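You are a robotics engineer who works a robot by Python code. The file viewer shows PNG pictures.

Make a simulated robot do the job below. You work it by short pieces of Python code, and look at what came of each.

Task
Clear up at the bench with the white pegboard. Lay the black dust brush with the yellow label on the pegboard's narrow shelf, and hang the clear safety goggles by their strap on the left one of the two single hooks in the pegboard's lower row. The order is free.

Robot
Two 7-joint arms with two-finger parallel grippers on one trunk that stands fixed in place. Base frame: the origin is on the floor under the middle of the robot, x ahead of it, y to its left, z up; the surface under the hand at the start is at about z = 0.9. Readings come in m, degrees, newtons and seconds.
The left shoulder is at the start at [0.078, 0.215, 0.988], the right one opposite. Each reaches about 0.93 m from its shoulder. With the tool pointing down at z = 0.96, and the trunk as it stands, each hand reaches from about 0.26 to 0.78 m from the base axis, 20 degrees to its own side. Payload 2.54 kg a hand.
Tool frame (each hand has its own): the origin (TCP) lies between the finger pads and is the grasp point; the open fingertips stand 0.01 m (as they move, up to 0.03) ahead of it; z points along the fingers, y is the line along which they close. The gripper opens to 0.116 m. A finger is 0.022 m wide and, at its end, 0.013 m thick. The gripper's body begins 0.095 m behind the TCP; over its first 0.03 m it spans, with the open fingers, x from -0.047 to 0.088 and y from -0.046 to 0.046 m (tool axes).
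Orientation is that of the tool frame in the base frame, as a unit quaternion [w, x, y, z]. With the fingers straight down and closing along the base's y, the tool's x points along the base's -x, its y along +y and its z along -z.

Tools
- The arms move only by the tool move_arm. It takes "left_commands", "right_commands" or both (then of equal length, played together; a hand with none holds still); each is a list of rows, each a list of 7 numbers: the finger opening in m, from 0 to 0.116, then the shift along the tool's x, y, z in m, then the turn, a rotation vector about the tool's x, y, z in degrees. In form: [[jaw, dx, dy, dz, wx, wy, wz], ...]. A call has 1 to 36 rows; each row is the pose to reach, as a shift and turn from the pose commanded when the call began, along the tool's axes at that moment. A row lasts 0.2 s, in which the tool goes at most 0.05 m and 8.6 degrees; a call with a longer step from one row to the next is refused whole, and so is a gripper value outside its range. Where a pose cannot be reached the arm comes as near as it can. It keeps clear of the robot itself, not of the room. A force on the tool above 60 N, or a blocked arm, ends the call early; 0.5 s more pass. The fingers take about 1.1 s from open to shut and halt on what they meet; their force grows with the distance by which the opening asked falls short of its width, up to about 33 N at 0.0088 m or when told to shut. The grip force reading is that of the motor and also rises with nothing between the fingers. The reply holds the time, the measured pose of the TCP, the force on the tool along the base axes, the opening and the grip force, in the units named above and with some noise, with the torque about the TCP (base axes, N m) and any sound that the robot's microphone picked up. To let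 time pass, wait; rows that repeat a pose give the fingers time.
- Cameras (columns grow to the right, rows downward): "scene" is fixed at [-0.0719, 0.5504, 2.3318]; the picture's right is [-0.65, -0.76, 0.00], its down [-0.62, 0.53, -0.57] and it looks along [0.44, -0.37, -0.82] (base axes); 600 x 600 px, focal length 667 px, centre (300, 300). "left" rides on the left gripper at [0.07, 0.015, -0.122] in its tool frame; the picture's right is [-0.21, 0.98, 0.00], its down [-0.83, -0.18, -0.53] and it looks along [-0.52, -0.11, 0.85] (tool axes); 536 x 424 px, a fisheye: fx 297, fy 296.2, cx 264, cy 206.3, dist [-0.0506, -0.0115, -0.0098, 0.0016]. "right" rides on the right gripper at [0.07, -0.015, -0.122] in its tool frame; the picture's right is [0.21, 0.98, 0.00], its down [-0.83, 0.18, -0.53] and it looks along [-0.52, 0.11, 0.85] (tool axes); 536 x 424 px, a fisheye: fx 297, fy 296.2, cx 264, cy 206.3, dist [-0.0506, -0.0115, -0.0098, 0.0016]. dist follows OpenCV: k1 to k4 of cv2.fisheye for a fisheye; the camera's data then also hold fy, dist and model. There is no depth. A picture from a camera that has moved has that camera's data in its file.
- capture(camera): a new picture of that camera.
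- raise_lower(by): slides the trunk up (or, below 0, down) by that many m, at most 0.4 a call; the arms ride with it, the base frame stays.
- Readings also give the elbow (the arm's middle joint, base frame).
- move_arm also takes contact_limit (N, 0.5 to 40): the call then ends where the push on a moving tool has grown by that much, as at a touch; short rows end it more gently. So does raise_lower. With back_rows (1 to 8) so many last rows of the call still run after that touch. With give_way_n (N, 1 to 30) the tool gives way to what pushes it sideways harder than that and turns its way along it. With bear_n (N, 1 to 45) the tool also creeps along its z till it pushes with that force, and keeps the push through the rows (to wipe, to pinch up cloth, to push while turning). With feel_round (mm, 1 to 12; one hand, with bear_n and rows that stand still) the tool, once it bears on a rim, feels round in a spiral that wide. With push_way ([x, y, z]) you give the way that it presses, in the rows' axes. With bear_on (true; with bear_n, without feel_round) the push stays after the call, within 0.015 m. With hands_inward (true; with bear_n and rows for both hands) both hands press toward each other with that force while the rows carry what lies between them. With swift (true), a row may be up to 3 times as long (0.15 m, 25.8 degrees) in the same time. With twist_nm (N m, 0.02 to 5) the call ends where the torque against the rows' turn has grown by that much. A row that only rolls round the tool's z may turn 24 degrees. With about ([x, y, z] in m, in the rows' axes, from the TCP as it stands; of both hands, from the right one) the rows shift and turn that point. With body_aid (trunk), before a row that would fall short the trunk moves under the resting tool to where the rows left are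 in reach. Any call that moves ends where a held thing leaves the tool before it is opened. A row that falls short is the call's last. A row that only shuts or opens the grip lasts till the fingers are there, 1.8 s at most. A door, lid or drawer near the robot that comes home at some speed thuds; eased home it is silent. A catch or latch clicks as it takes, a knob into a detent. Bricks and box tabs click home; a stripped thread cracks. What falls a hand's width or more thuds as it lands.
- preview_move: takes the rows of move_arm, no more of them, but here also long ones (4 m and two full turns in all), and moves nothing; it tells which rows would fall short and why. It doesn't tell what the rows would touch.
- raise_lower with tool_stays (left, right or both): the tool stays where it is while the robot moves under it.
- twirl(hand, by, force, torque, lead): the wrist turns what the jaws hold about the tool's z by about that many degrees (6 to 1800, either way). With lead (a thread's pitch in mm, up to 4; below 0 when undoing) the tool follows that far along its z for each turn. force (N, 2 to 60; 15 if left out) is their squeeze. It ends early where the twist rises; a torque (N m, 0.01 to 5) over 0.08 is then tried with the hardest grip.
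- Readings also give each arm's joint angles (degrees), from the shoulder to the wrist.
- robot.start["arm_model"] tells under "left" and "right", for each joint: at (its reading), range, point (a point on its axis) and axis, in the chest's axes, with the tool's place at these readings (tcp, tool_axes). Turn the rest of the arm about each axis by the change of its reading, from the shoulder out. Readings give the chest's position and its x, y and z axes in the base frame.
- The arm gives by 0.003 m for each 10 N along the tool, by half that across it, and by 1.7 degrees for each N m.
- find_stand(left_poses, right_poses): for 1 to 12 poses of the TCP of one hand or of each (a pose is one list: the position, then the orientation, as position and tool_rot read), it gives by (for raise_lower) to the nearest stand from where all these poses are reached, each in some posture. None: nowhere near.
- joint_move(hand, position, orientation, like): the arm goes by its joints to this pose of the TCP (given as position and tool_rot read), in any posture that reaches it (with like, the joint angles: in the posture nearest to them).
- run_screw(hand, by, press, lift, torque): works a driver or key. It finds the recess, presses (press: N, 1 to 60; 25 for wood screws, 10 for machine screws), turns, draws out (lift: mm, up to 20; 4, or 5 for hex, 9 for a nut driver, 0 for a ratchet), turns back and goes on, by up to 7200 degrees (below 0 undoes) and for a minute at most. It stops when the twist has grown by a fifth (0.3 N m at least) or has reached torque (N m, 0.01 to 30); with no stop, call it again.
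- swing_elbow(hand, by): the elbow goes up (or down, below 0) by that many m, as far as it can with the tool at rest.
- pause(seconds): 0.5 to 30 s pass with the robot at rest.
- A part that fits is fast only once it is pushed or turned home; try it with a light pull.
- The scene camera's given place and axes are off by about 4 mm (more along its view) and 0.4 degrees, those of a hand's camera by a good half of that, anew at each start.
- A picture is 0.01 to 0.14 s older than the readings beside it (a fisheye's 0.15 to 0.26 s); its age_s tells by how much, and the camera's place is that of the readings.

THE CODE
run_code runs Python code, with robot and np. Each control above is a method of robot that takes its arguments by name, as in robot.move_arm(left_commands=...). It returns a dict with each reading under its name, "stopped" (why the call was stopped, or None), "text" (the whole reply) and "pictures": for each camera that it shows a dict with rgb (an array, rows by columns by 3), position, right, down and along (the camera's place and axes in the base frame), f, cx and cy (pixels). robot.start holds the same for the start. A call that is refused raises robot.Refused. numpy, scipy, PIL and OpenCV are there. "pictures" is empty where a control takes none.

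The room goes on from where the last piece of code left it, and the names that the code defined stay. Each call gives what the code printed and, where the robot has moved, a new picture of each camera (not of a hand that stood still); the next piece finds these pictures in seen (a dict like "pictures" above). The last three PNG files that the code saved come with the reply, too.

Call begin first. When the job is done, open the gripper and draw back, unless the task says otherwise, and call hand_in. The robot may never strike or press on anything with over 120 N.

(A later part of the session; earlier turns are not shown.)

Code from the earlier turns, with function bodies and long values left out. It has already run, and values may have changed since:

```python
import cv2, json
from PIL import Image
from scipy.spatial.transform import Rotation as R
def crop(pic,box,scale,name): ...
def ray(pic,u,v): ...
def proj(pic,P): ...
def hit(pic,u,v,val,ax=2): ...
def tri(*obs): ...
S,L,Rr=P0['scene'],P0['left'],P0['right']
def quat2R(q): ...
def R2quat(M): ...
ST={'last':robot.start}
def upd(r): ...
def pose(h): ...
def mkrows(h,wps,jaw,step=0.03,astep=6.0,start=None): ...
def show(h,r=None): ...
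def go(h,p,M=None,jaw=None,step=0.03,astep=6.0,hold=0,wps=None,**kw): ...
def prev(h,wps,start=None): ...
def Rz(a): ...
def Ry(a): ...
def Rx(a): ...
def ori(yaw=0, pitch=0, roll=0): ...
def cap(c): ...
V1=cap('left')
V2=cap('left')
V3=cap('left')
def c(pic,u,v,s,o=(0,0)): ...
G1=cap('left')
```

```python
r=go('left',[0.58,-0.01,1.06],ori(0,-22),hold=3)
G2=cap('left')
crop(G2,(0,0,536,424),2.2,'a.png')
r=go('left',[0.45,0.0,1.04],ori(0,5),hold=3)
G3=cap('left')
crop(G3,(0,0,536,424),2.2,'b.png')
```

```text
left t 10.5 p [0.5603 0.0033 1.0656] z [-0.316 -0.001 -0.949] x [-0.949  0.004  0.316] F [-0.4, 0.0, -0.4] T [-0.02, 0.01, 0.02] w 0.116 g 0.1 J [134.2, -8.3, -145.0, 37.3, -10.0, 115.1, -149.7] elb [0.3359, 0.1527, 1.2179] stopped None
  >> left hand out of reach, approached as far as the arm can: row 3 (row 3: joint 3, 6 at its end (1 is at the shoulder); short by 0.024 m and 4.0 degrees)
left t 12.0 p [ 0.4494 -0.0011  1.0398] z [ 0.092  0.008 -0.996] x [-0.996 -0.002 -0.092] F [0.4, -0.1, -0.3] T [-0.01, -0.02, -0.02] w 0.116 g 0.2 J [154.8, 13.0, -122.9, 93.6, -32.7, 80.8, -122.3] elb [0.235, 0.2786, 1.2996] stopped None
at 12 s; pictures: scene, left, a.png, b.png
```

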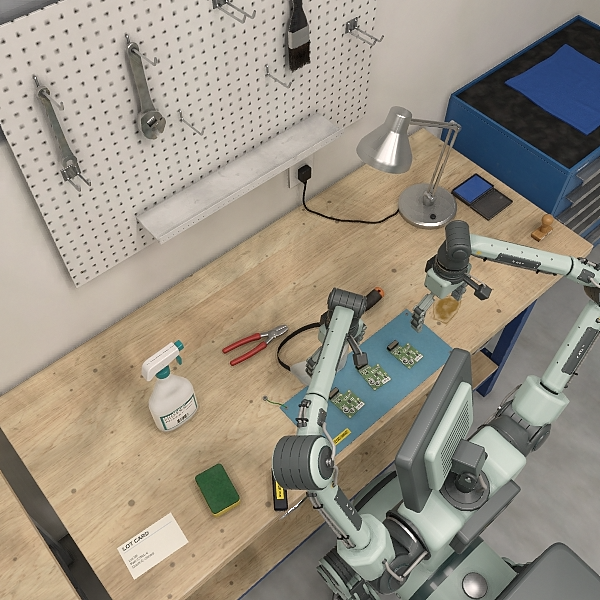

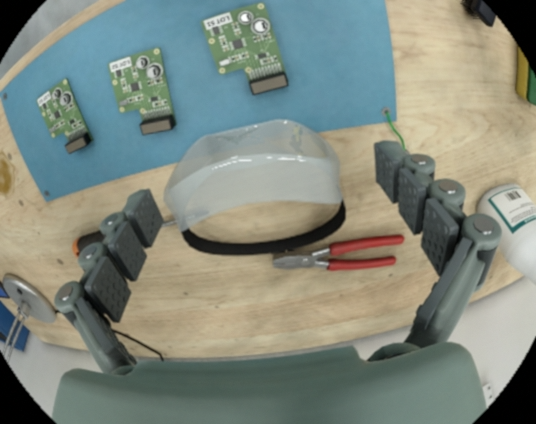

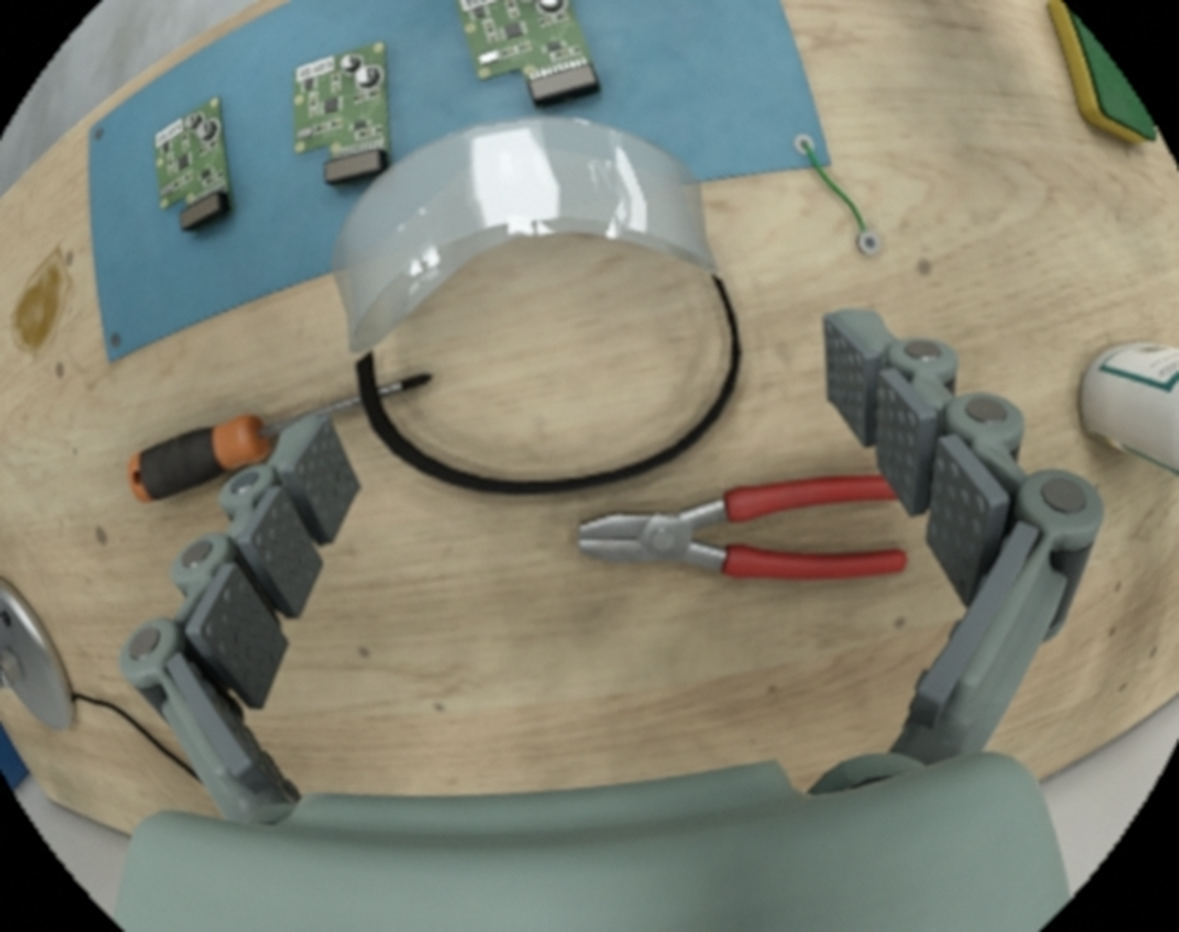

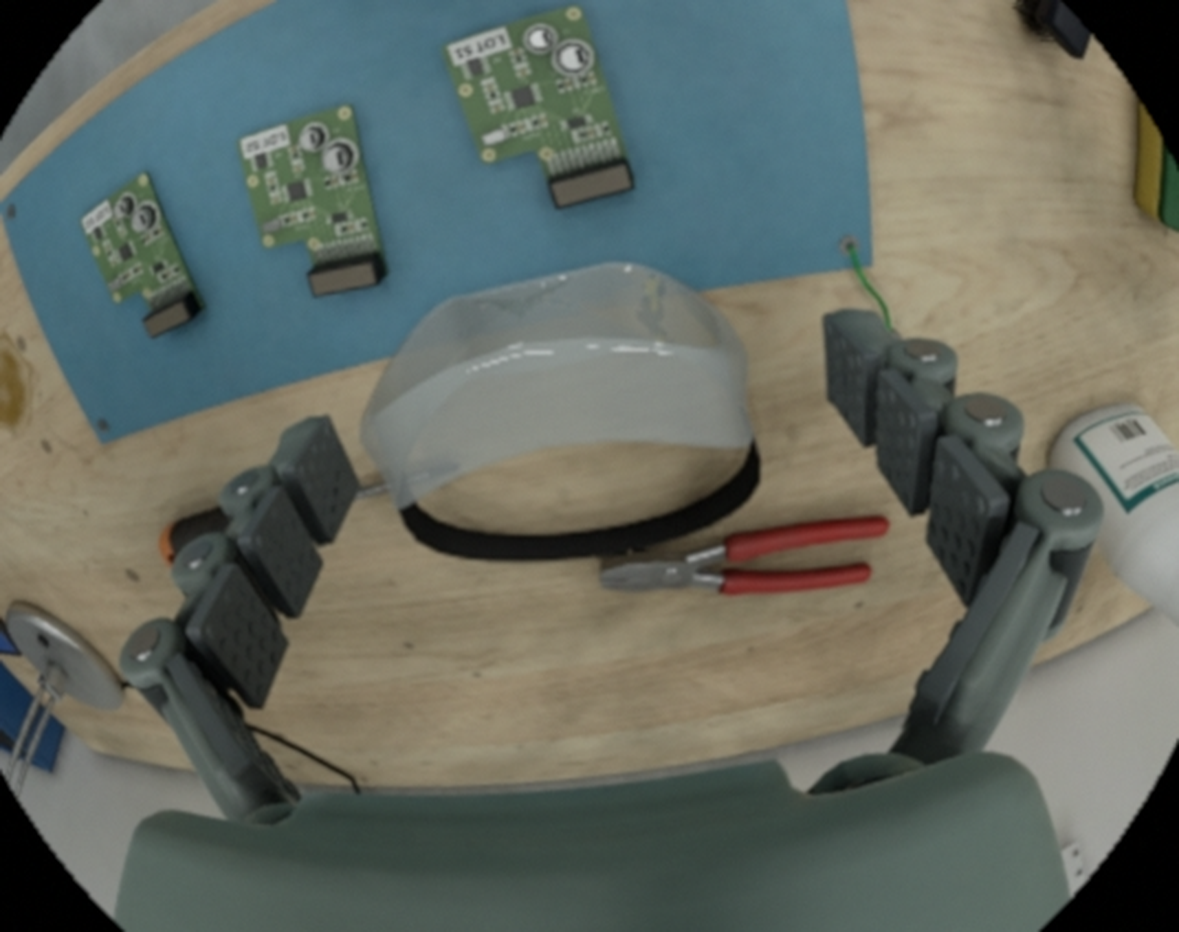

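```python
print('juncL',tri(c(G1,662,337,2.2),c(G2,716,277,2.2),c(G3,752,445,2.2)))
print('juncR',tri(c(G1,338,402,2.2),c(G2,365,355,2.2),c(G3,407,507,2.2)))
def curve(pic,pts,z,s=2.2):
    return np.array([hit(*c(pic,u,v,s),z) for u,v in pts])
st1=[(345,440),(375,482),(430,503),(490,508),(560,498),(620,477),(662,440),(678,400)]
st2=[(370,400),(400,447),(450,475),(520,487),(600,477),(670,450),(720,400),(735,345)]
st3=[(420,528),(470,545),(540,548),(620,538),(690,518),(735,495)]
import matplotlib
matplotlib.use('Agg')
import matplotlib.pyplot as plt
fig,ax=plt.subplots(2,3,figsize=(15,9))
rim1=[(335,400),(360,368),(400,335),(450,312),(510,305),(580,315),(655,335)]
rim2=[(358,350),(400,322),(450,275),(510,243),(570,233),(640,248),(712,272)]
rim3=[(402,505),(450,480),(510,455),(580,442),(650,442),(720,446),(750,443)]
fr1=[(302,325),(325,275),(375,235),(440,208),(510,200),(580,210),(635,240)]
fr2=[(335,265),(360,200),(420,150),(490,122),(560,118),(630,138),(690,175)]
fr3=[(365,425),(410,385),(470,355),(560,340),(660,342),(720,355),(745,375)]
for a,z in zip(ax.flat,(0.92,0.93,0.94,0.95,0.96,0.97)):
    for pic,sets,col in ((G1,(st1,rim1,fr1),'r'),(G2,(st2,rim2,fr2),'g'),(G3,(st3,rim3,fr3),'b')):
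        for pts in sets:
            q=curve(pic,pts,z); a.plot(-q[:,1],q[:,0],col+'.-')
    a.set_title(str(z)); a.axis('equal'); a.grid()
plt.tight_layout(); plt.savefig('a.png',dpi=85)
crop(G3,(150,100,360,270),5,'b.png')
```

```text
juncL (array([0.5325, 0.0539, 0.9502]), [0.0015, 0.0011, 0.0006])
juncR (array([ 0.5317, -0.092 ,  0.9503]), [0.0032, 0.0022, 0.0012])
Traceback (most recent call last):
  File "code9", line 9, in <module>
    import matplotlib
ModuleNotFoundError: No module named 'matplotlib'
at 12 s; pictures: none, as the robot has not moved
```

```python
rim1=[(335,400),(360,368),(400,335),(450,312),(510,305),(580,315),(655,335)]
rim2=[(358,350),(400,322),(450,275),(510,243),(570,233),(640,248),(712,272)]
rim3=[(402,505),(450,480),(510,455),(580,442),(650,442),(720,446),(750,443)]
fr1=[(302,325),(325,275),(375,235),(440,208),(510,200),(580,210),(635,240)]
fr2=[(335,265),(360,200),(420,150),(490,122),(560,118),(630,138),(690,175)]
fr3=[(365,425),(410,385),(470,355),(560,340),(660,342),(720,355),(745,375)]
ims=[]
for z in (0.93,0.94,0.95,0.96,0.97,0.98):
    im=np.full((440,440,3),255,np.uint8)
    f=lambda p:(int((0.09-p[1])*2000),int((0.64-p[0])*2000))
    for k in range(12):
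        cv2.line(im,(k*40,0),(k*40,440),(220,220,220));cv2.line(im,(0,k*40),(440,k*40),(220,220,220))
        cv2.putText(im,'%.2f'%(0.64-k*.02),(0,k*40),0,0.35,(0,0,0));cv2.putText(im,'%.2f'%(0.09-k*.02),(k*40,435),0,0.35,(0,0,0))
    for pic,sets,col in ((G1,(st1,rim1,fr1),(255,0,0)),(G2,(st2,rim2,fr2),(0,160,0)),(G3,(st3,rim3,fr3),(0,0,255))):
        for pts in sets:
            cv2.polylines(im,[np.array([f(p) for p in curve(pic,pts,z)])],False,col,1)
    cv2.putText(im,str(z),(200,20),0,0.6,(0,0,0)); ims.append(im)
Image.fromarray(np.vstack([np.hstack(ims[:3]),np.hstack(ims[3:])])).save('a.png')
crop(G3,(150,100,360,270),5,'b.png')
```

```text
at 12 s; pictures: a.png, b.png
```

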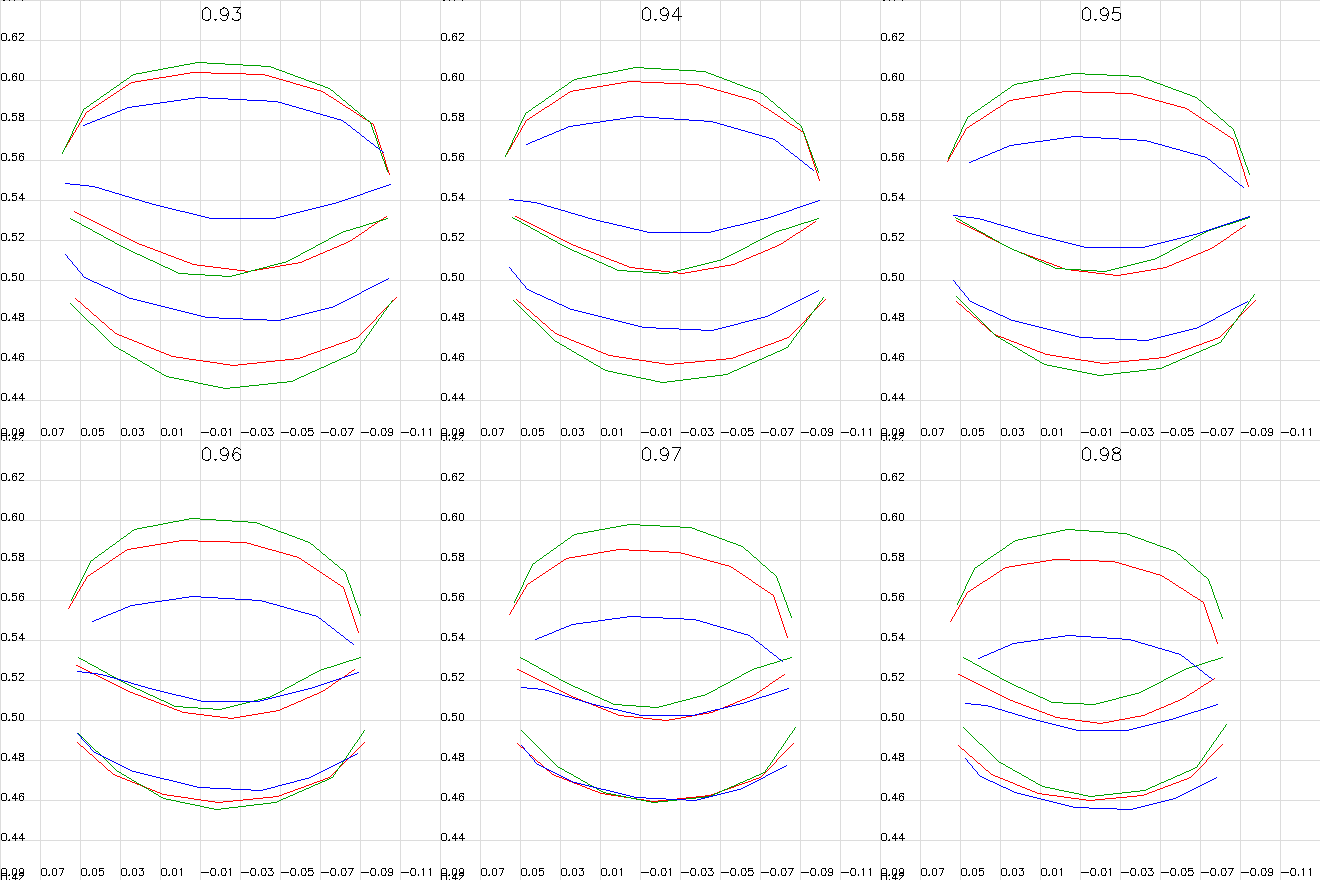

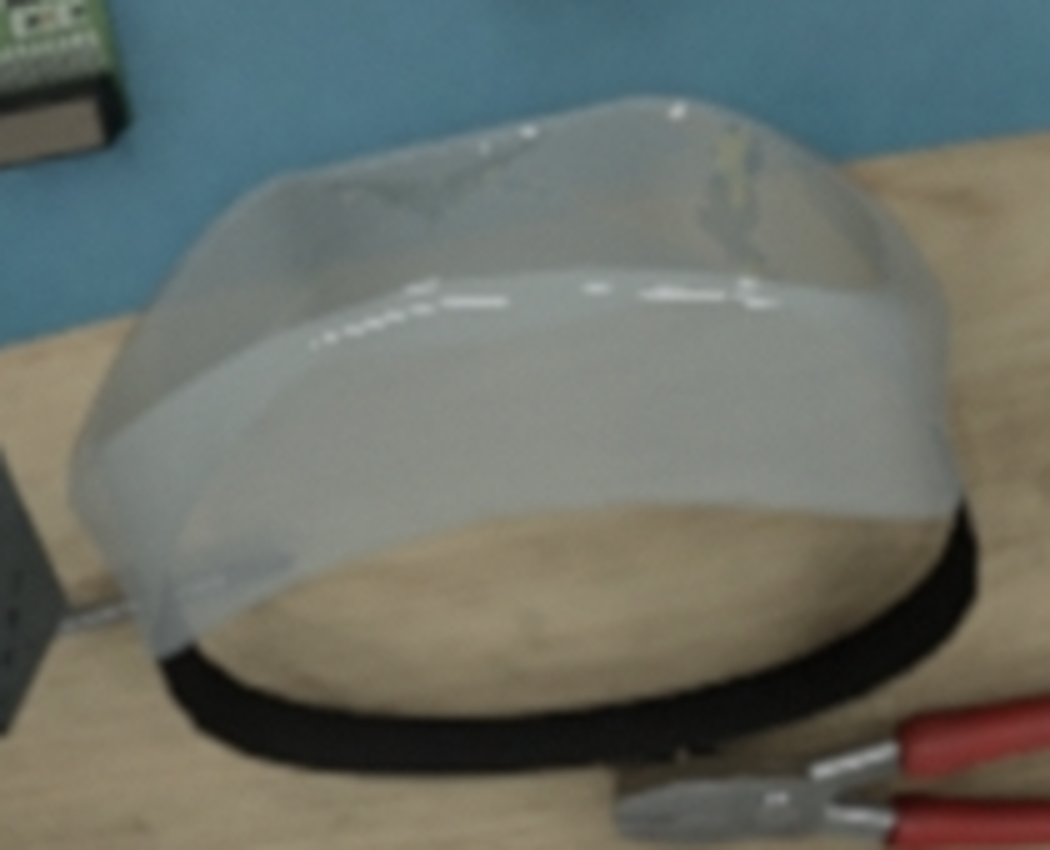

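```python
from scipy.optimize import least_squares
AM=robot.start['arm_model']
def fk(h,q,chest):
    m=AM[h]; T=np.eye(4); pts=[]
    for i in range(7):
        a=np.array(m['axis'][i]);p=np.array(m['point'][i])
        pts.append(T[:3,:3]@p+T[:3,3]+chest)
        Ri=R.from_rotvec(a/np.linalg.norm(a)*np.radians(q[i]-m['at'][i])).as_matrix()
        Ti=np.eye(4);Ti[:3,:3]=Ri;Ti[:3,3]=p-Ri@p; T=T@Ti
    return T[:3,:3]@np.array(m['tcp'])+T[:3,3]+chest, T[:3,:3]@np.array(m['tool_axes']).T, pts
ch=np.array(ST['last']['chest position'])
p,M,pts=fk('left',ST['last']['left_joint angles'],ch); print(ch,p,M,pose('left'),pts[3])
def ik(h,p,M,q0,chest,w=0.002):
    rg=np.array(AM[h]['range']); q0=np.clip(q0,rg[:,0]+1,rg[:,1]-1)
    def f(q):
        a,B,_=fk(h,q,chest)
        return np.r_[(a-p)*100,R.from_matrix(M.T@B).as_rotvec()*20,(q-q0)*w]
    s=least_squares(f,q0,bounds=(rg[:,0]+0.5,rg[:,1]-0.5),max_nfev=60)
    a,B,pts=fk(h,s.x,chest)
    return s.x,np.linalg.norm(a-p),np.degrees(np.linalg.norm(R.from_matrix(M.T@B).as_rotvec())),pts
prev('left',[([0.50,0.10,1.05],ori(-40,15)),([0.54,0.14,1.0],ori(-80,30))])
```

```text
[ 0.048  -0.001   0.9889] [ 0.4501 -0.0012  1.0404] [[-0.9959 -0.0059  0.0906]
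 [-0.0054  1.      0.0056]
 [-0.0907  0.0051 -0.9959]] (array([ 0.4494, -0.0011,  1.0398]), array([[-0.9958, -0.0024,  0.0919],
       [-0.0016,  1.    ,  0.0081],
       [-0.0919,  0.0079, -0.9957]])) [0.2347 0.2764 1.2963]
6 left hand would fall short: row 5, 6 (row 5: joint 6, 7 at its end (1 is at the shoulder); short by 0.014 m and 8.0 degrees; another posture of the arm reaches the last pose; with body_aid the robot looks for a place from which the rows are in reach)
at 12 s; pictures: scene
```

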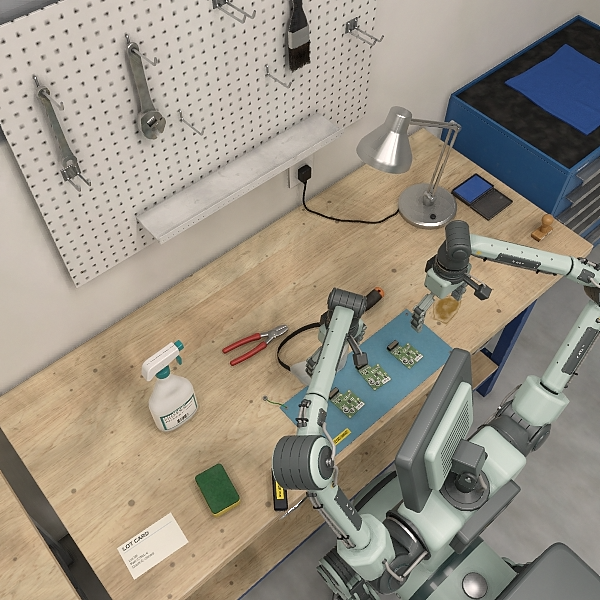

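```python
print('bottle',hit(S,175,415,0.9),tri((S,178,346),(L,410,300)))
print('lampbase',hit(S,427,207,0.92))
Mside=Rx(-40)@ori(0,0)
print(Mside[:,2])
rr=prev('left',[([0.50,0.10,1.03],Mside)])
if 'every row' in rr['text']:
    go('left',[0.50,0.10,1.03],Mside,hold=3)
    G4=cap('left'); crop(G4,(0,0,536,424),2.2,'a.png')
```

```text
bottle [0.6325 0.3306 0.9   ] (array([0.6159, 0.2934, 1.141 ]), [0.0264, 0.0264])
lampbase [ 0.6904 -0.5849  0.92  ]
[ 0.     -0.6428 -0.766 ]
3 every row is in reach
left t 14.1 p [0.5012 0.1025 1.0286] z [-0.001 -0.646 -0.763] x [-1.    -0.001  0.003] F [-0.3, 0.1, 0.9] T [0.03, 0.04, 0.0] w 0.116 g 0.1 J [135.9, 50.7, -114.9, 99.1, -31.3, 70.0, -139.0] elb [0.248, 0.4765, 1.1542] stopped None
at 14 s; pictures: scene, left, a.png
```

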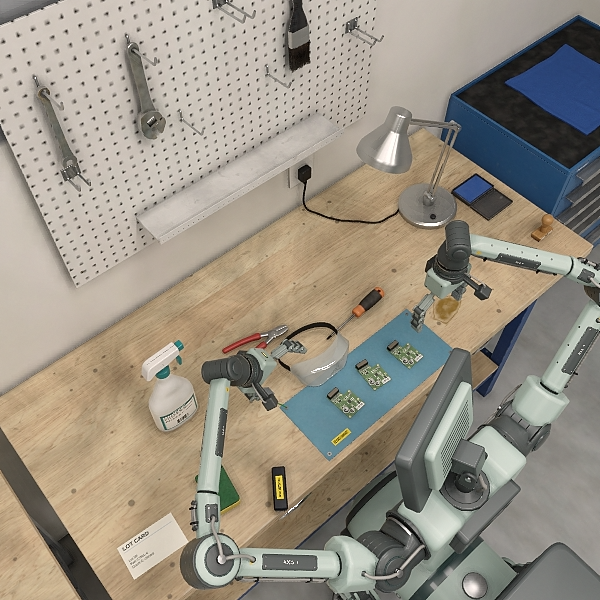

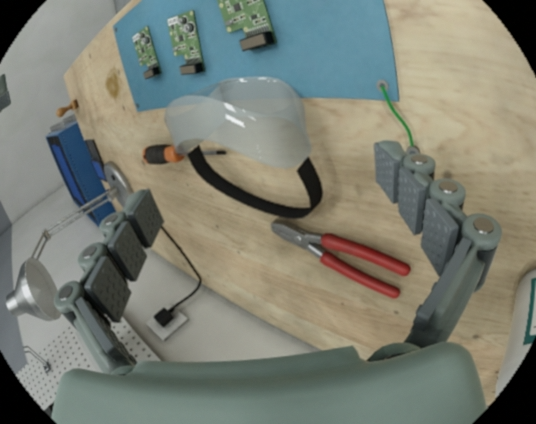

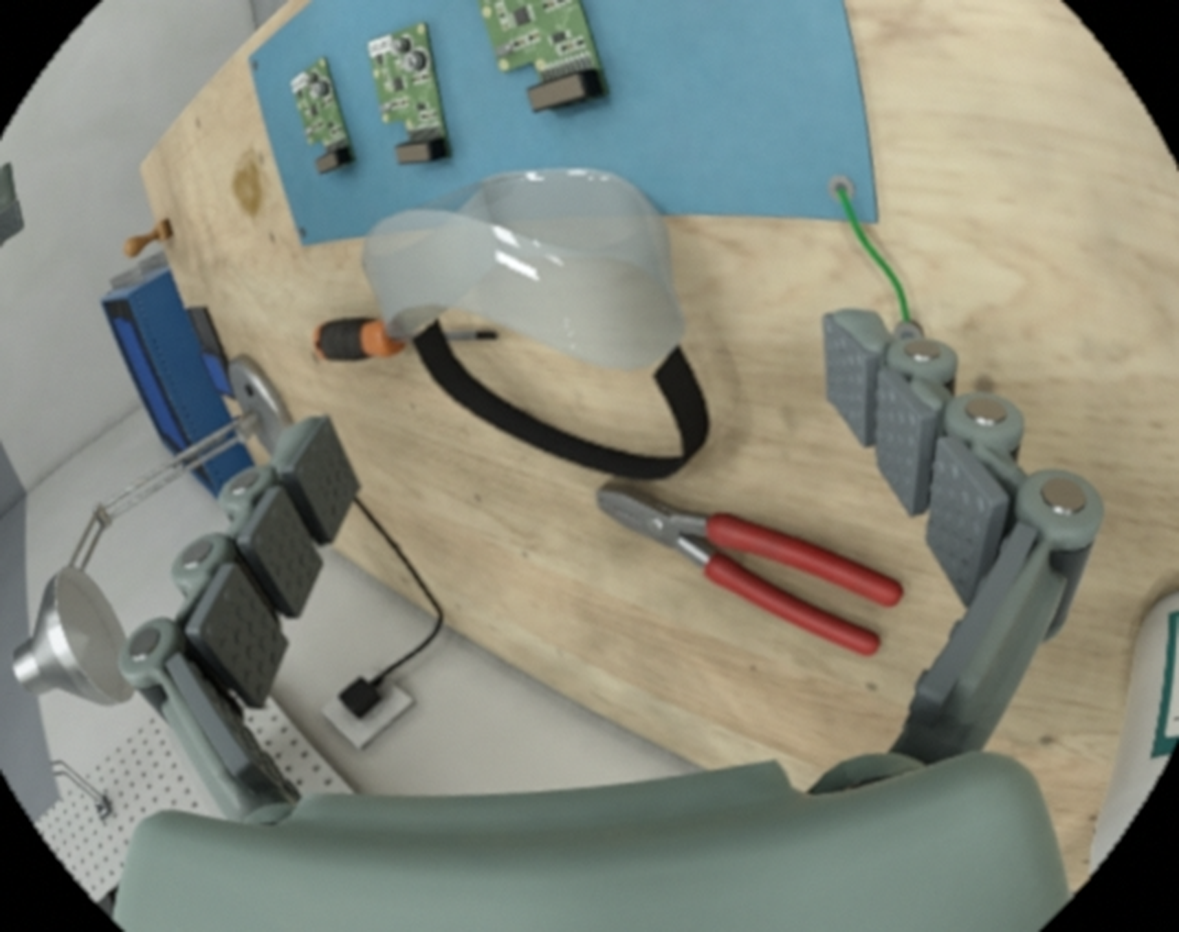

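```python
print('lamp top',tri((S,401,110),c(G4,22,665,2.2)),'lamp rim',tri((S,384,157),c(G4,95,635,2.2)))
st4=[(428,335),(450,377),(500,412),(560,443),(620,462),(665,467),(690,450),(693,420),(680,380),(668,360)]
def dpoly(p,pts):
    pts=np.array(pts,float);best=1e9
    for a,b in zip(pts[:-1],pts[1:]):
        t=np.clip((p-a)@(b-a)/((b-a)@(b-a)),0,1);best=min(best,np.linalg.norm(p-a-t*(b-a)))
    return best
for u,v in [(365,360)]+st2+[(716,280)]:
    zs=np.arange(0.895,0.96,0.001);e=[]
    for z in zs:
        P=hit(*c(G2,u,v,2.2),z)
        e.append(dpoly((proj(G4,P)+.5)*2.2,st4)**2+dpoly((proj(G3,P)+.5)*2.2,[(407,507)]+st3+[(752,470),(752,445)])**2)
    z=zs[np.argmin(e)];print(hit(*c(G2,u,v,2.2),z),round(min(e)**.5,1))
go('left',None,wps=[([0.42,0.18,1.08],ori(0,0)),([0.33,0.26,1.05],ori(0,0))],hold=3)
B1=cap('left'); crop(B1,(0,0,536,424),2.2,'a.png')
```

```text
lamp top (array([ 0.6975, -0.4206,  1.3428]), [0.0072, 0.0072]) lamp rim (array([ 0.6994, -0.3767,  1.2299]), [0.0009, 0.0009])
[ 0.536  -0.0962  0.942 ] 9.4
[ 0.5544 -0.1038  0.93  ] 2.0
[ 0.5802 -0.0993  0.92  ] 3.4
[ 0.5998 -0.0811  0.912 ] 2.1
[ 0.6132 -0.05    0.907 ] 2.8
[ 0.6154 -0.0112  0.907 ] 2.6
[0.6086 0.0235 0.907 ] 2.0
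[0.5869 0.0491 0.921 ] 3.0
[0.5631 0.0586 0.93  ] 3.2
[0.5345 0.0545 0.94  ] 15.8
left t 17.2 p [0.3289 0.2575 1.052 ] z [ 0.002 -0.002 -1.   ] x [-1.    -0.002 -0.002] F [-0.7, 0.0, -0.4] T [0.02, 0.01, 0.02] w 0.116 g 0.1 J [158.9, 62.0, -112.6, 117.5, -43.9, 110.3, -122.1] elb [0.1524, 0.5155, 1.1553] stopped None
at 17 s; pictures: scene, left, a.png
```

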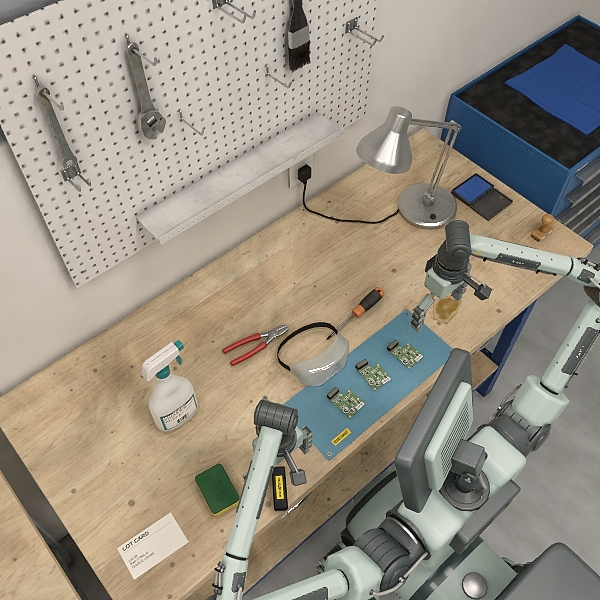

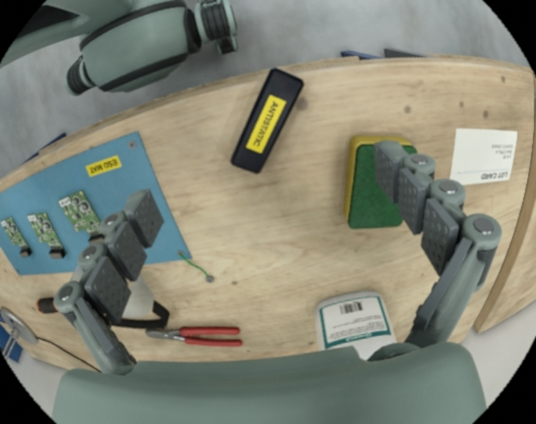

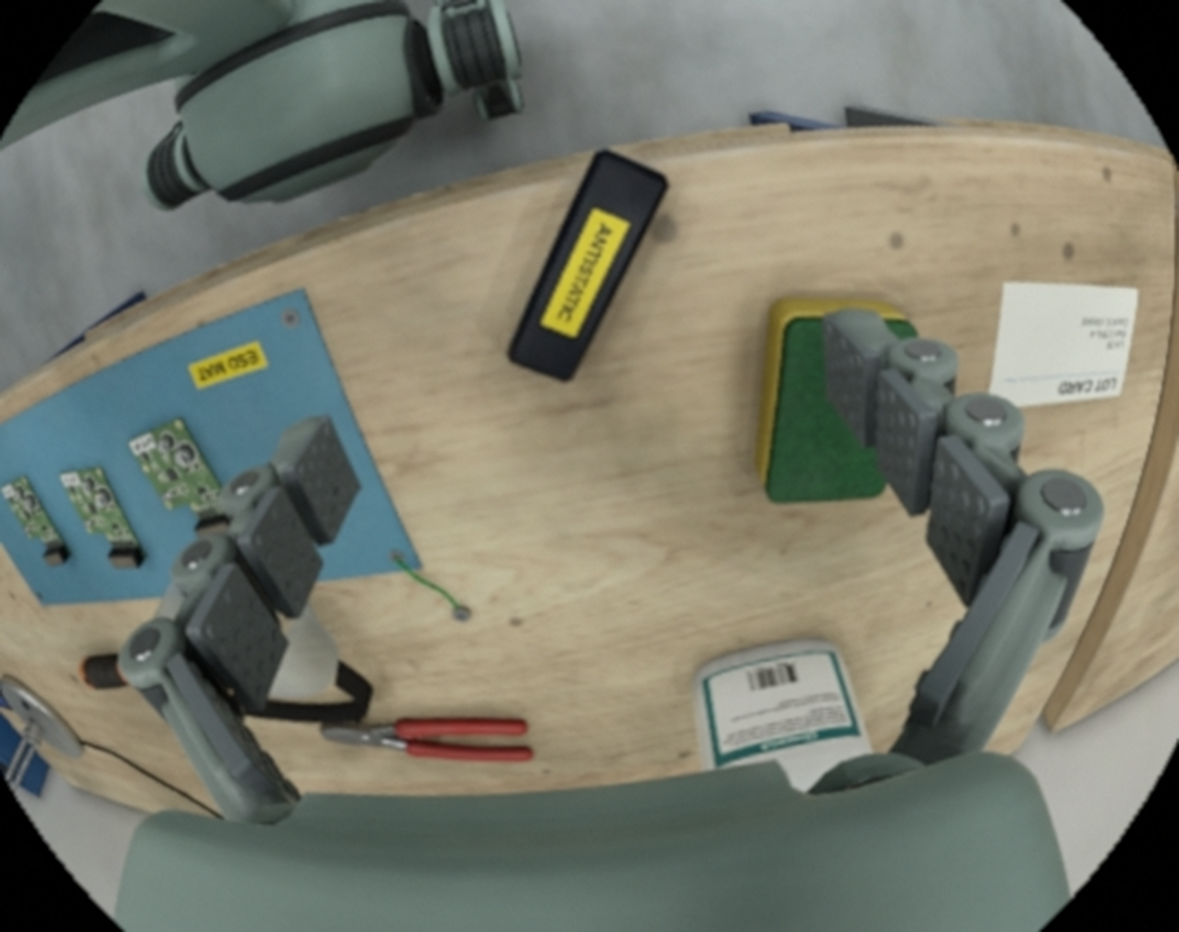

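```python
go('left',[0.30,0.15,1.0],ori(15,0),hold=3)
B2=cap('left'); crop(B2,(0,0,536,424),2.2,'a.png')
crop(B1,(210,50,330,190),7,'b.png')
```

```text
left t 18.9 p [0.2997 0.1501 0.9974] z [ 0.    -0.002 -1.   ] x [-0.967 -0.256  0.   ] F [0.2, -0.3, 0.3] T [0.0, 0.01, -0.02] w 0.116 g 0.1 J [152.3, 50.3, -106.0, 128.2, -39.5, 93.7, -91.4] elb [0.193, 0.4721, 1.1969] stopped None
at 19 s; pictures: scene, left, a.png, b.png
```

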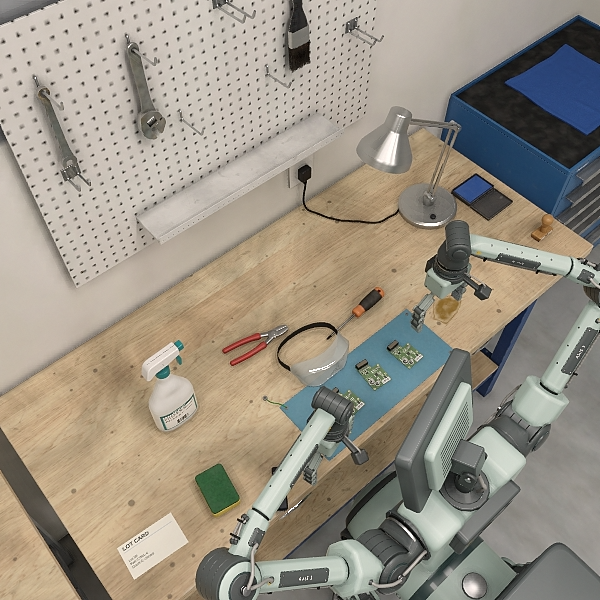

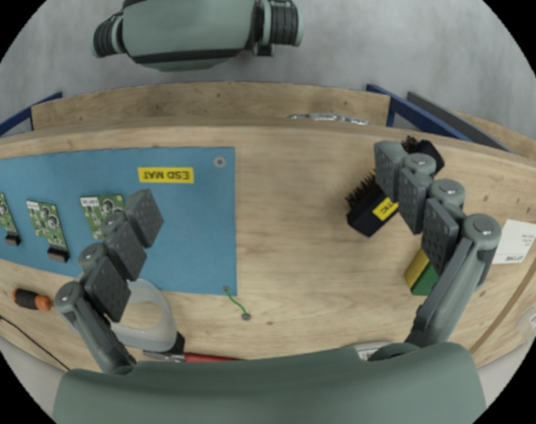

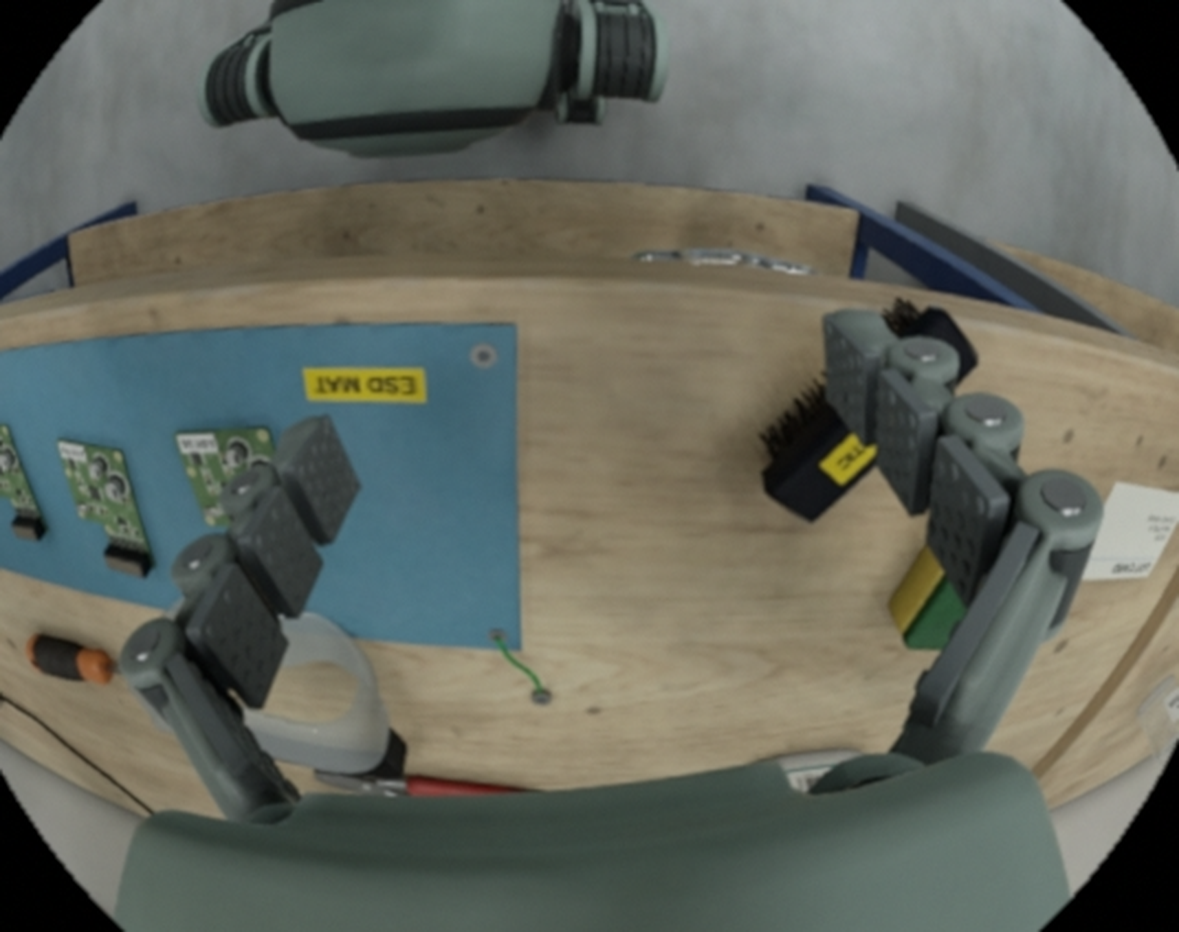

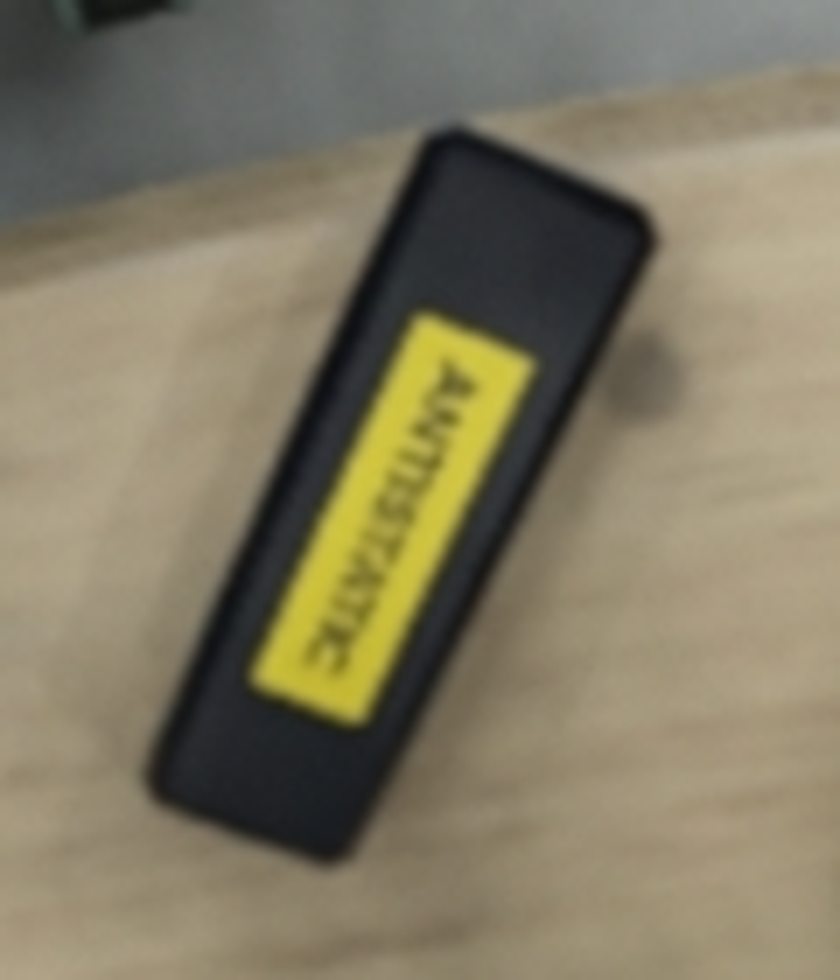

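```python
o=(210,50)
print(tri(c(B1,247,685,7,o),c(B2,819,464,2.2)))
print(tri(c(B1,362,728,7,o),c(B2,842,486,2.2)))
print(tri(c(B1,340,866,7,o),c(B2,812,521,2.2)))
for z in (0.935,0.94):
    cs=np.array([hit(*c(B1,u,v,7,o),z) for u,v in [(440,118),(665,220),(342,872),(140,790)]])
    print(cs,cs.mean(0),[np.linalg.norm(cs[i]-cs[(i+1)%4]).round(4) for i in range(4)])
    d=(cs[2]+cs[3]-cs[0]-cs[1]); print(np.degrees(np.arctan2(d[1],d[0])))
print('table z',tri(c(B1,290,317,2.2),c(B2,483,355,2.2)),tri(c(B1,461,612,2.2),c(B2,541,695,2.2)))
print('sponge',hit(*c(B1,770,302,2.2),0.91),hit(*c(B1,760,480,2.2),0.9))
print('edge',hit(*c(B2,600,278,2.2),0.9))
crop(B2,(330,120,460,250),7,'b.png')
```

```text
(array([0.3458, 0.2369, 0.9347]), [0.0, 0.0])
(array([0.355 , 0.2492, 0.9343]), [0.0004, 0.0004])
(array([0.3738, 0.2422, 0.9319]), [0.0001, 0.0001])
[[0.2818 0.2744 0.935 ]
 [0.2986 0.297  0.935 ]
 [0.3733 0.2426 0.935 ]
 [0.3565 0.2204 0.935 ]] [0.3275 0.2586 0.935 ] [np.float64(0.0282), np.float64(0.0925), np.float64(0.0279), np.float64(0.0921)]
-35.940039626899804
[[0.2813 0.2743 0.94  ]
 [0.2977 0.2965 0.94  ]
 [0.3709 0.2433 0.94  ]
 [0.3545 0.2215 0.94  ]] [0.3261 0.2589 0.94  ] [np.float64(0.0276), np.float64(0.0905), np.float64(0.0273), np.float64(0.0902)]
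-35.94003962689981
table z (array([0.3247, 0.1153, 0.8996]), [0.0009, 0.0009]) (array([0.5287, 0.1376, 0.8983]), [0.0009, 0.0009])
sponge [0.3636 0.3338 0.91  ] [0.4649 0.3234 0.9   ]
edge [0.2943 0.1564 0.9   ]
at 19 s; pictures: b.png
```

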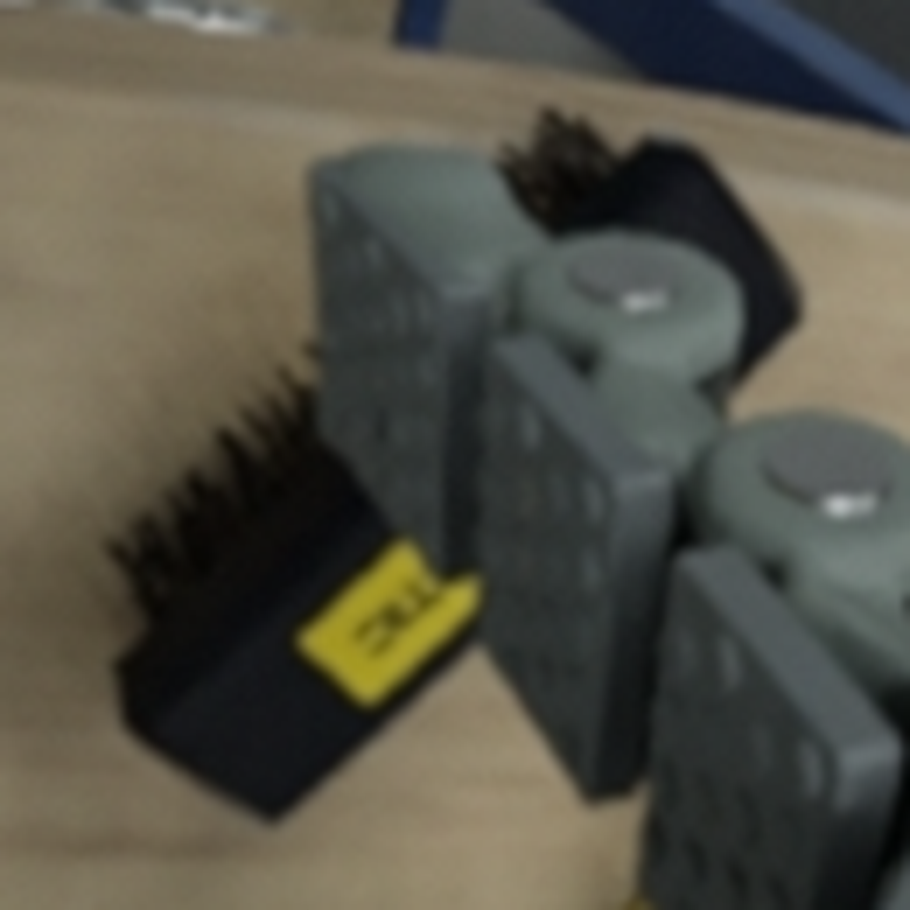

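```python
go('left',None,wps=[([0.33,0.22,1.12],ori(10,5)),([0.36,0.50,1.18],ori(10,15))],hold=1)
def P7(p,M): return list(map(float,p))+R2quat(M)
for pit in (55,60,65):
    Mg=ori(54,pit,180)
    print(pit,'grasp',robot.find_stand(right_poses=[P7([0.3275,0.2586,0.93],Mg)])['text'])
    print(pit,'shelf',robot.find_stand(right_poses=[P7([0.87,-0.17,1.25],ori(0,pit,180)),P7([0.86,-0.17,1.29],ori(0,pit,180))])['text'])
```

```text
left t 21.1 p [0.3389 0.2782 1.1332] z [ 0.118  0.022 -0.993] x [-0.978 -0.17  -0.12 ] F [0.6, 0.2, 0.5] T [-0.02, -0.01, 0.01] w 0.116 g 0.0 J [169.6, 56.4, -117.0, 105.7, -44.1, 115.2, -120.4] elb [0.1275, 0.4997, 1.1916] stopped None
  >> left hand out of reach, approached as far as the arm can: row 8 (row 8: joint 1, 6 at its end (1 is at the shoulder); short by 0.027 m and 1.0 degrees)
55 grasp by: 0.0
55 shelf by: None
60 grasp by: 0.0
60 shelf by: None
65 grasp by: 0.0
65 shelf by: None
at 21 s; pictures: scene, left
```

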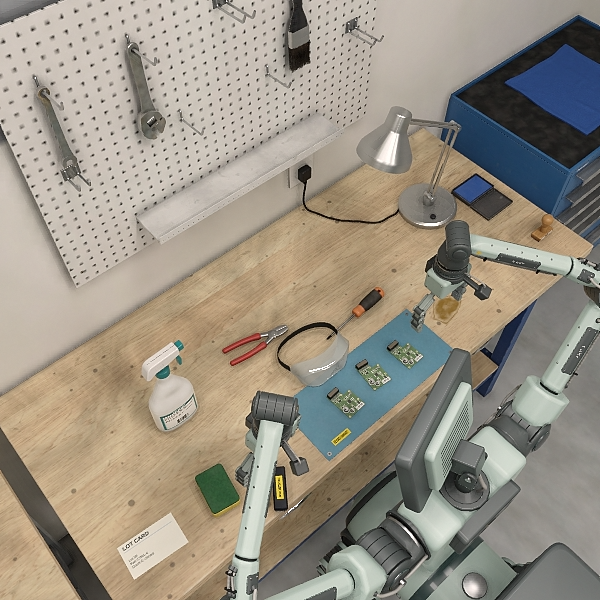

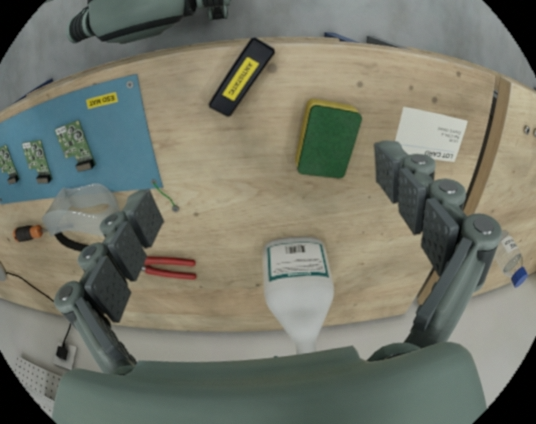

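```python
print(ST['last']['trunk travel left (down, up)'],ST['last']['chest position'])
chU=np.array([0.048,-0.001,0.989+0.064])
for pit in (55,60,65,70,80,90):
    out=[]
    for h,y in (('right',-0.2),('left',0.12)):
        for roll in (0,180):
            out.append((h,roll,robot.find_stand(**{h+'_poses':[P7([0.87,y,1.25],ori(0,pit,roll))]})['text']))
    q,e,a,pts=ik('right',np.array([0.87,-0.2,1.25]),ori(0,pit,180),np.array([20,100,50,40,-30,60,40.]),chU)
    print(pit,out,q.round(0),round(e,4),round(a,1))
```

```text
[-0.225, 0.064] [0.0485, 0.0008, 0.9872]
55 [('right', 0, 'by: None'), ('right', 180, 'by: None'), ('left', 0, 'by: None'), ('left', 180, 'by: None')] [ -63.  146.   90.   63. -106.   54.   33.] 0.0448 12.0
60 [('right', 0, 'by: None'), ('right', 180, 'by: None'), ('left', 0, 'by: None'), ('left', 180, 'by: None')] [ -64.  146.   90.   64. -109.   52.   36.] 0.0379 9.8
65 [('right', 0, 'by: None'), ('right', 180, 'by: None'), ('left', 0, 'by: None'), ('left', 180, 'by: None')] [ -64.  146.   90.   65. -114.   49.   39.] 0.0312 7.8
70 [('right', 0, 'by: None'), ('right', 180, 'by: None'), ('left', 0, 'by: None'), ('left', 180, 'by: None')] [ -65.  146.   90.   66. -119.   47.   42.] 0.0247 5.9
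80 [('right', 0, 'by: 0.0'), ('right', 180, 'by: 0.0'), ('left', 0, 'by: 0.0'), ('left', 180, 'by: 0.0')] [ -65.  146.   86.   68.   49.  -42. -126.] 0.0133 2.9
90 [('right', 0, 'by: 0.0'), ('right', 180, 'by: 0.0'), ('left', 0, 'by: 0.0'), ('left', 180, 'by: 0.0')] [ -65.  146.   81.   71.   32.  -38. -108.] 0.0051 1.0
at 21 s; pictures: scene
```

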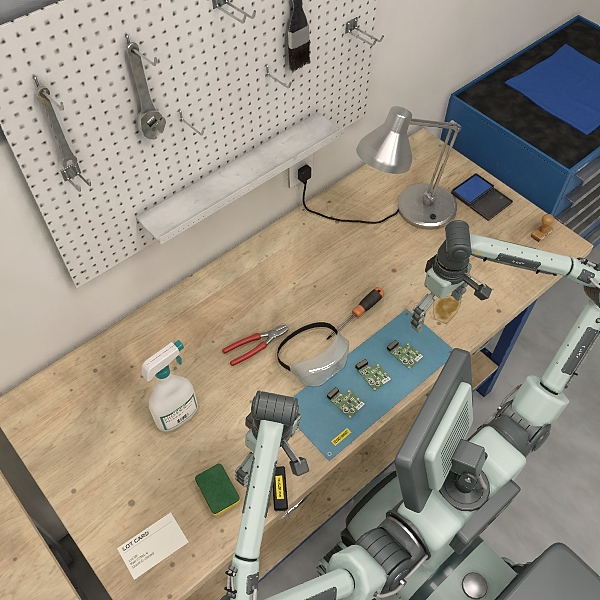

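```python
rng=np.random.default_rng(0)
def margin(h,q):
    rg=np.array(AM[h]['range']); m=np.minimum(q-rg[:,0],rg[:,1]-q); return m.min()
for pit in (55,60,65,70):
    q,e,a,pts=ik('right',np.array([0.87,-0.18,1.25]),ori(0,pit,180),np.array([130,10,-100,30,-70,70,40.]),chU)
    print(pit,q.round(0),round(e,4),round(a,1),pts[3])
for chz in (0.989,1.053):
  for q0 in ([150,10,-120,110,-30,60,60],[110,-10,-90,110,30,60,60],[90,-10,-90,110,90,60,0],[130,-10,-130,110,90,-60,0]):
    q,e,a,pts=ik('right',np.array([0.3275,0.2586,0.93]),ori(54,63,180),np.array(q0,float),np.array([0.048,0,chz]))
    print(chz,q.round(0),round(e,4),round(a,1),pts[3],pts[5])
for yaw,pit in ((0,90),(-15,90),(-15,100),(-20,110)):
  for z in (1.36,1.45):
    q,e,a,pts=ik('left',np.array([0.86,0.05,z]),ori(yaw,pit,0),np.array([130,10,-100,30,-70,70,-130.]),chU)
    print('hook',yaw,pit,z,q.round(0),round(e,4),round(a,1),pts[3])
```

```text
55 [ 122.    7. -108.   21.  -79.   62.   15.] 0.0 0.0 [ 0.3777 -0.238   1.2335]
60 [ 124.   14. -110.   36.  -84.   54.   25.] 0.0 0.0 [ 0.3666 -0.281   1.2411]
65 [ 126.   18. -113.   46.  -90.   48.   34.] 0.0 0.0 [ 0.3582 -0.3052  1.2439]
70 [ 126.   21. -114.   53.  -98.   43.   43.] 0.0 0.0 [ 0.3522 -0.3227  1.2436]
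0.989 [ 125.   -4.  -96.  129. -138.   62.  108.] 0.0 0.0 [ 0.3655 -0.1718  1.1849] [0.2044 0.0892 1.0366]
0.989 [ 113.   -3.  -91.  129. -140.   70.   99.] 0.0 0.0 [ 0.3983 -0.1762  1.1262] [0.2044 0.0892 1.0366]
0.989 [ 20. -22. -70. 132. 163.  94.  16.] 0.0158 7.9 [ 0.1902 -0.0637  0.6933] [0.1776 0.0879 0.9981]
0.989 [ 154.  -10. -108.  129.   37.  -42.  -42.] 0.0 0.0 [ 0.2322 -0.1332  1.2931] [0.2043 0.0893 1.0366]
1.053 [ 115.   -8. -104.  130. -150.   68.  112.] 0.0 0.0 [ 0.3909 -0.1472  1.196 ] [0.2044 0.0892 1.0366]
1.053 [ 105.   -6.  -99.  130. -152.   73.  102.] 0.0 0.0 [ 0.4133 -0.1596  1.1392] [0.2044 0.0892 1.0366]
1.053 [  5. -22. -67. 130. 163.  89.   3.] 0.0032 1.9 [ 0.1144 -0.0641  0.7386] [0.1956 0.0912 1.0307]
1.053 [ 147.  -19. -113.  130.   27.  -51.  -34.] 0.0 0.0 [ 0.2598 -0.0858  1.3235] [0.2043 0.0893 1.0366]
hook 0 90 1.36 [ 130.    6. -116.   47. -121.   39. -111.] 0.0 0.0 [0.353  0.2338 1.2696]
hook 0 90 1.45 [ 127.  -11. -114.    7.  -88.   37. -152.] 0.0029 0.6 [0.3543 0.1319 1.2526]
hook -15 90 1.36 [ 127.   14. -108.   50. -109.   26. -131.] 0.0 0.0 [0.3582 0.281  1.2528]
hook -15 90 1.45 [ 126.   -1.  -92.   16.  -87.   34. -171.] 0.001 0.2 [0.3622 0.1906 1.2569]
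hook -15 100 1.36 [ 115.   18.  -90.   56. -146.   27. -114.] 0.0 0.0 [0.384  0.304  1.1985]
hook -15 100 1.45 [ 128.    7. -110.   35. -101.   18. -139.] 0.0 0.0 [0.3561 0.2387 1.2651]
hook -20 110 1.36 [  96.   16.  -57.   58. -163.   21. -130.] 0.0 0.0 [0.4159 0.2938 1.1017]
hook -20 110 1.45 [ 116.   12.  -81.   40. -139.   14. -129.] 0.0 0.0 [0.3885 0.2665 1.2071]
at 21 s; pictures: none, as the robot has not moved
```

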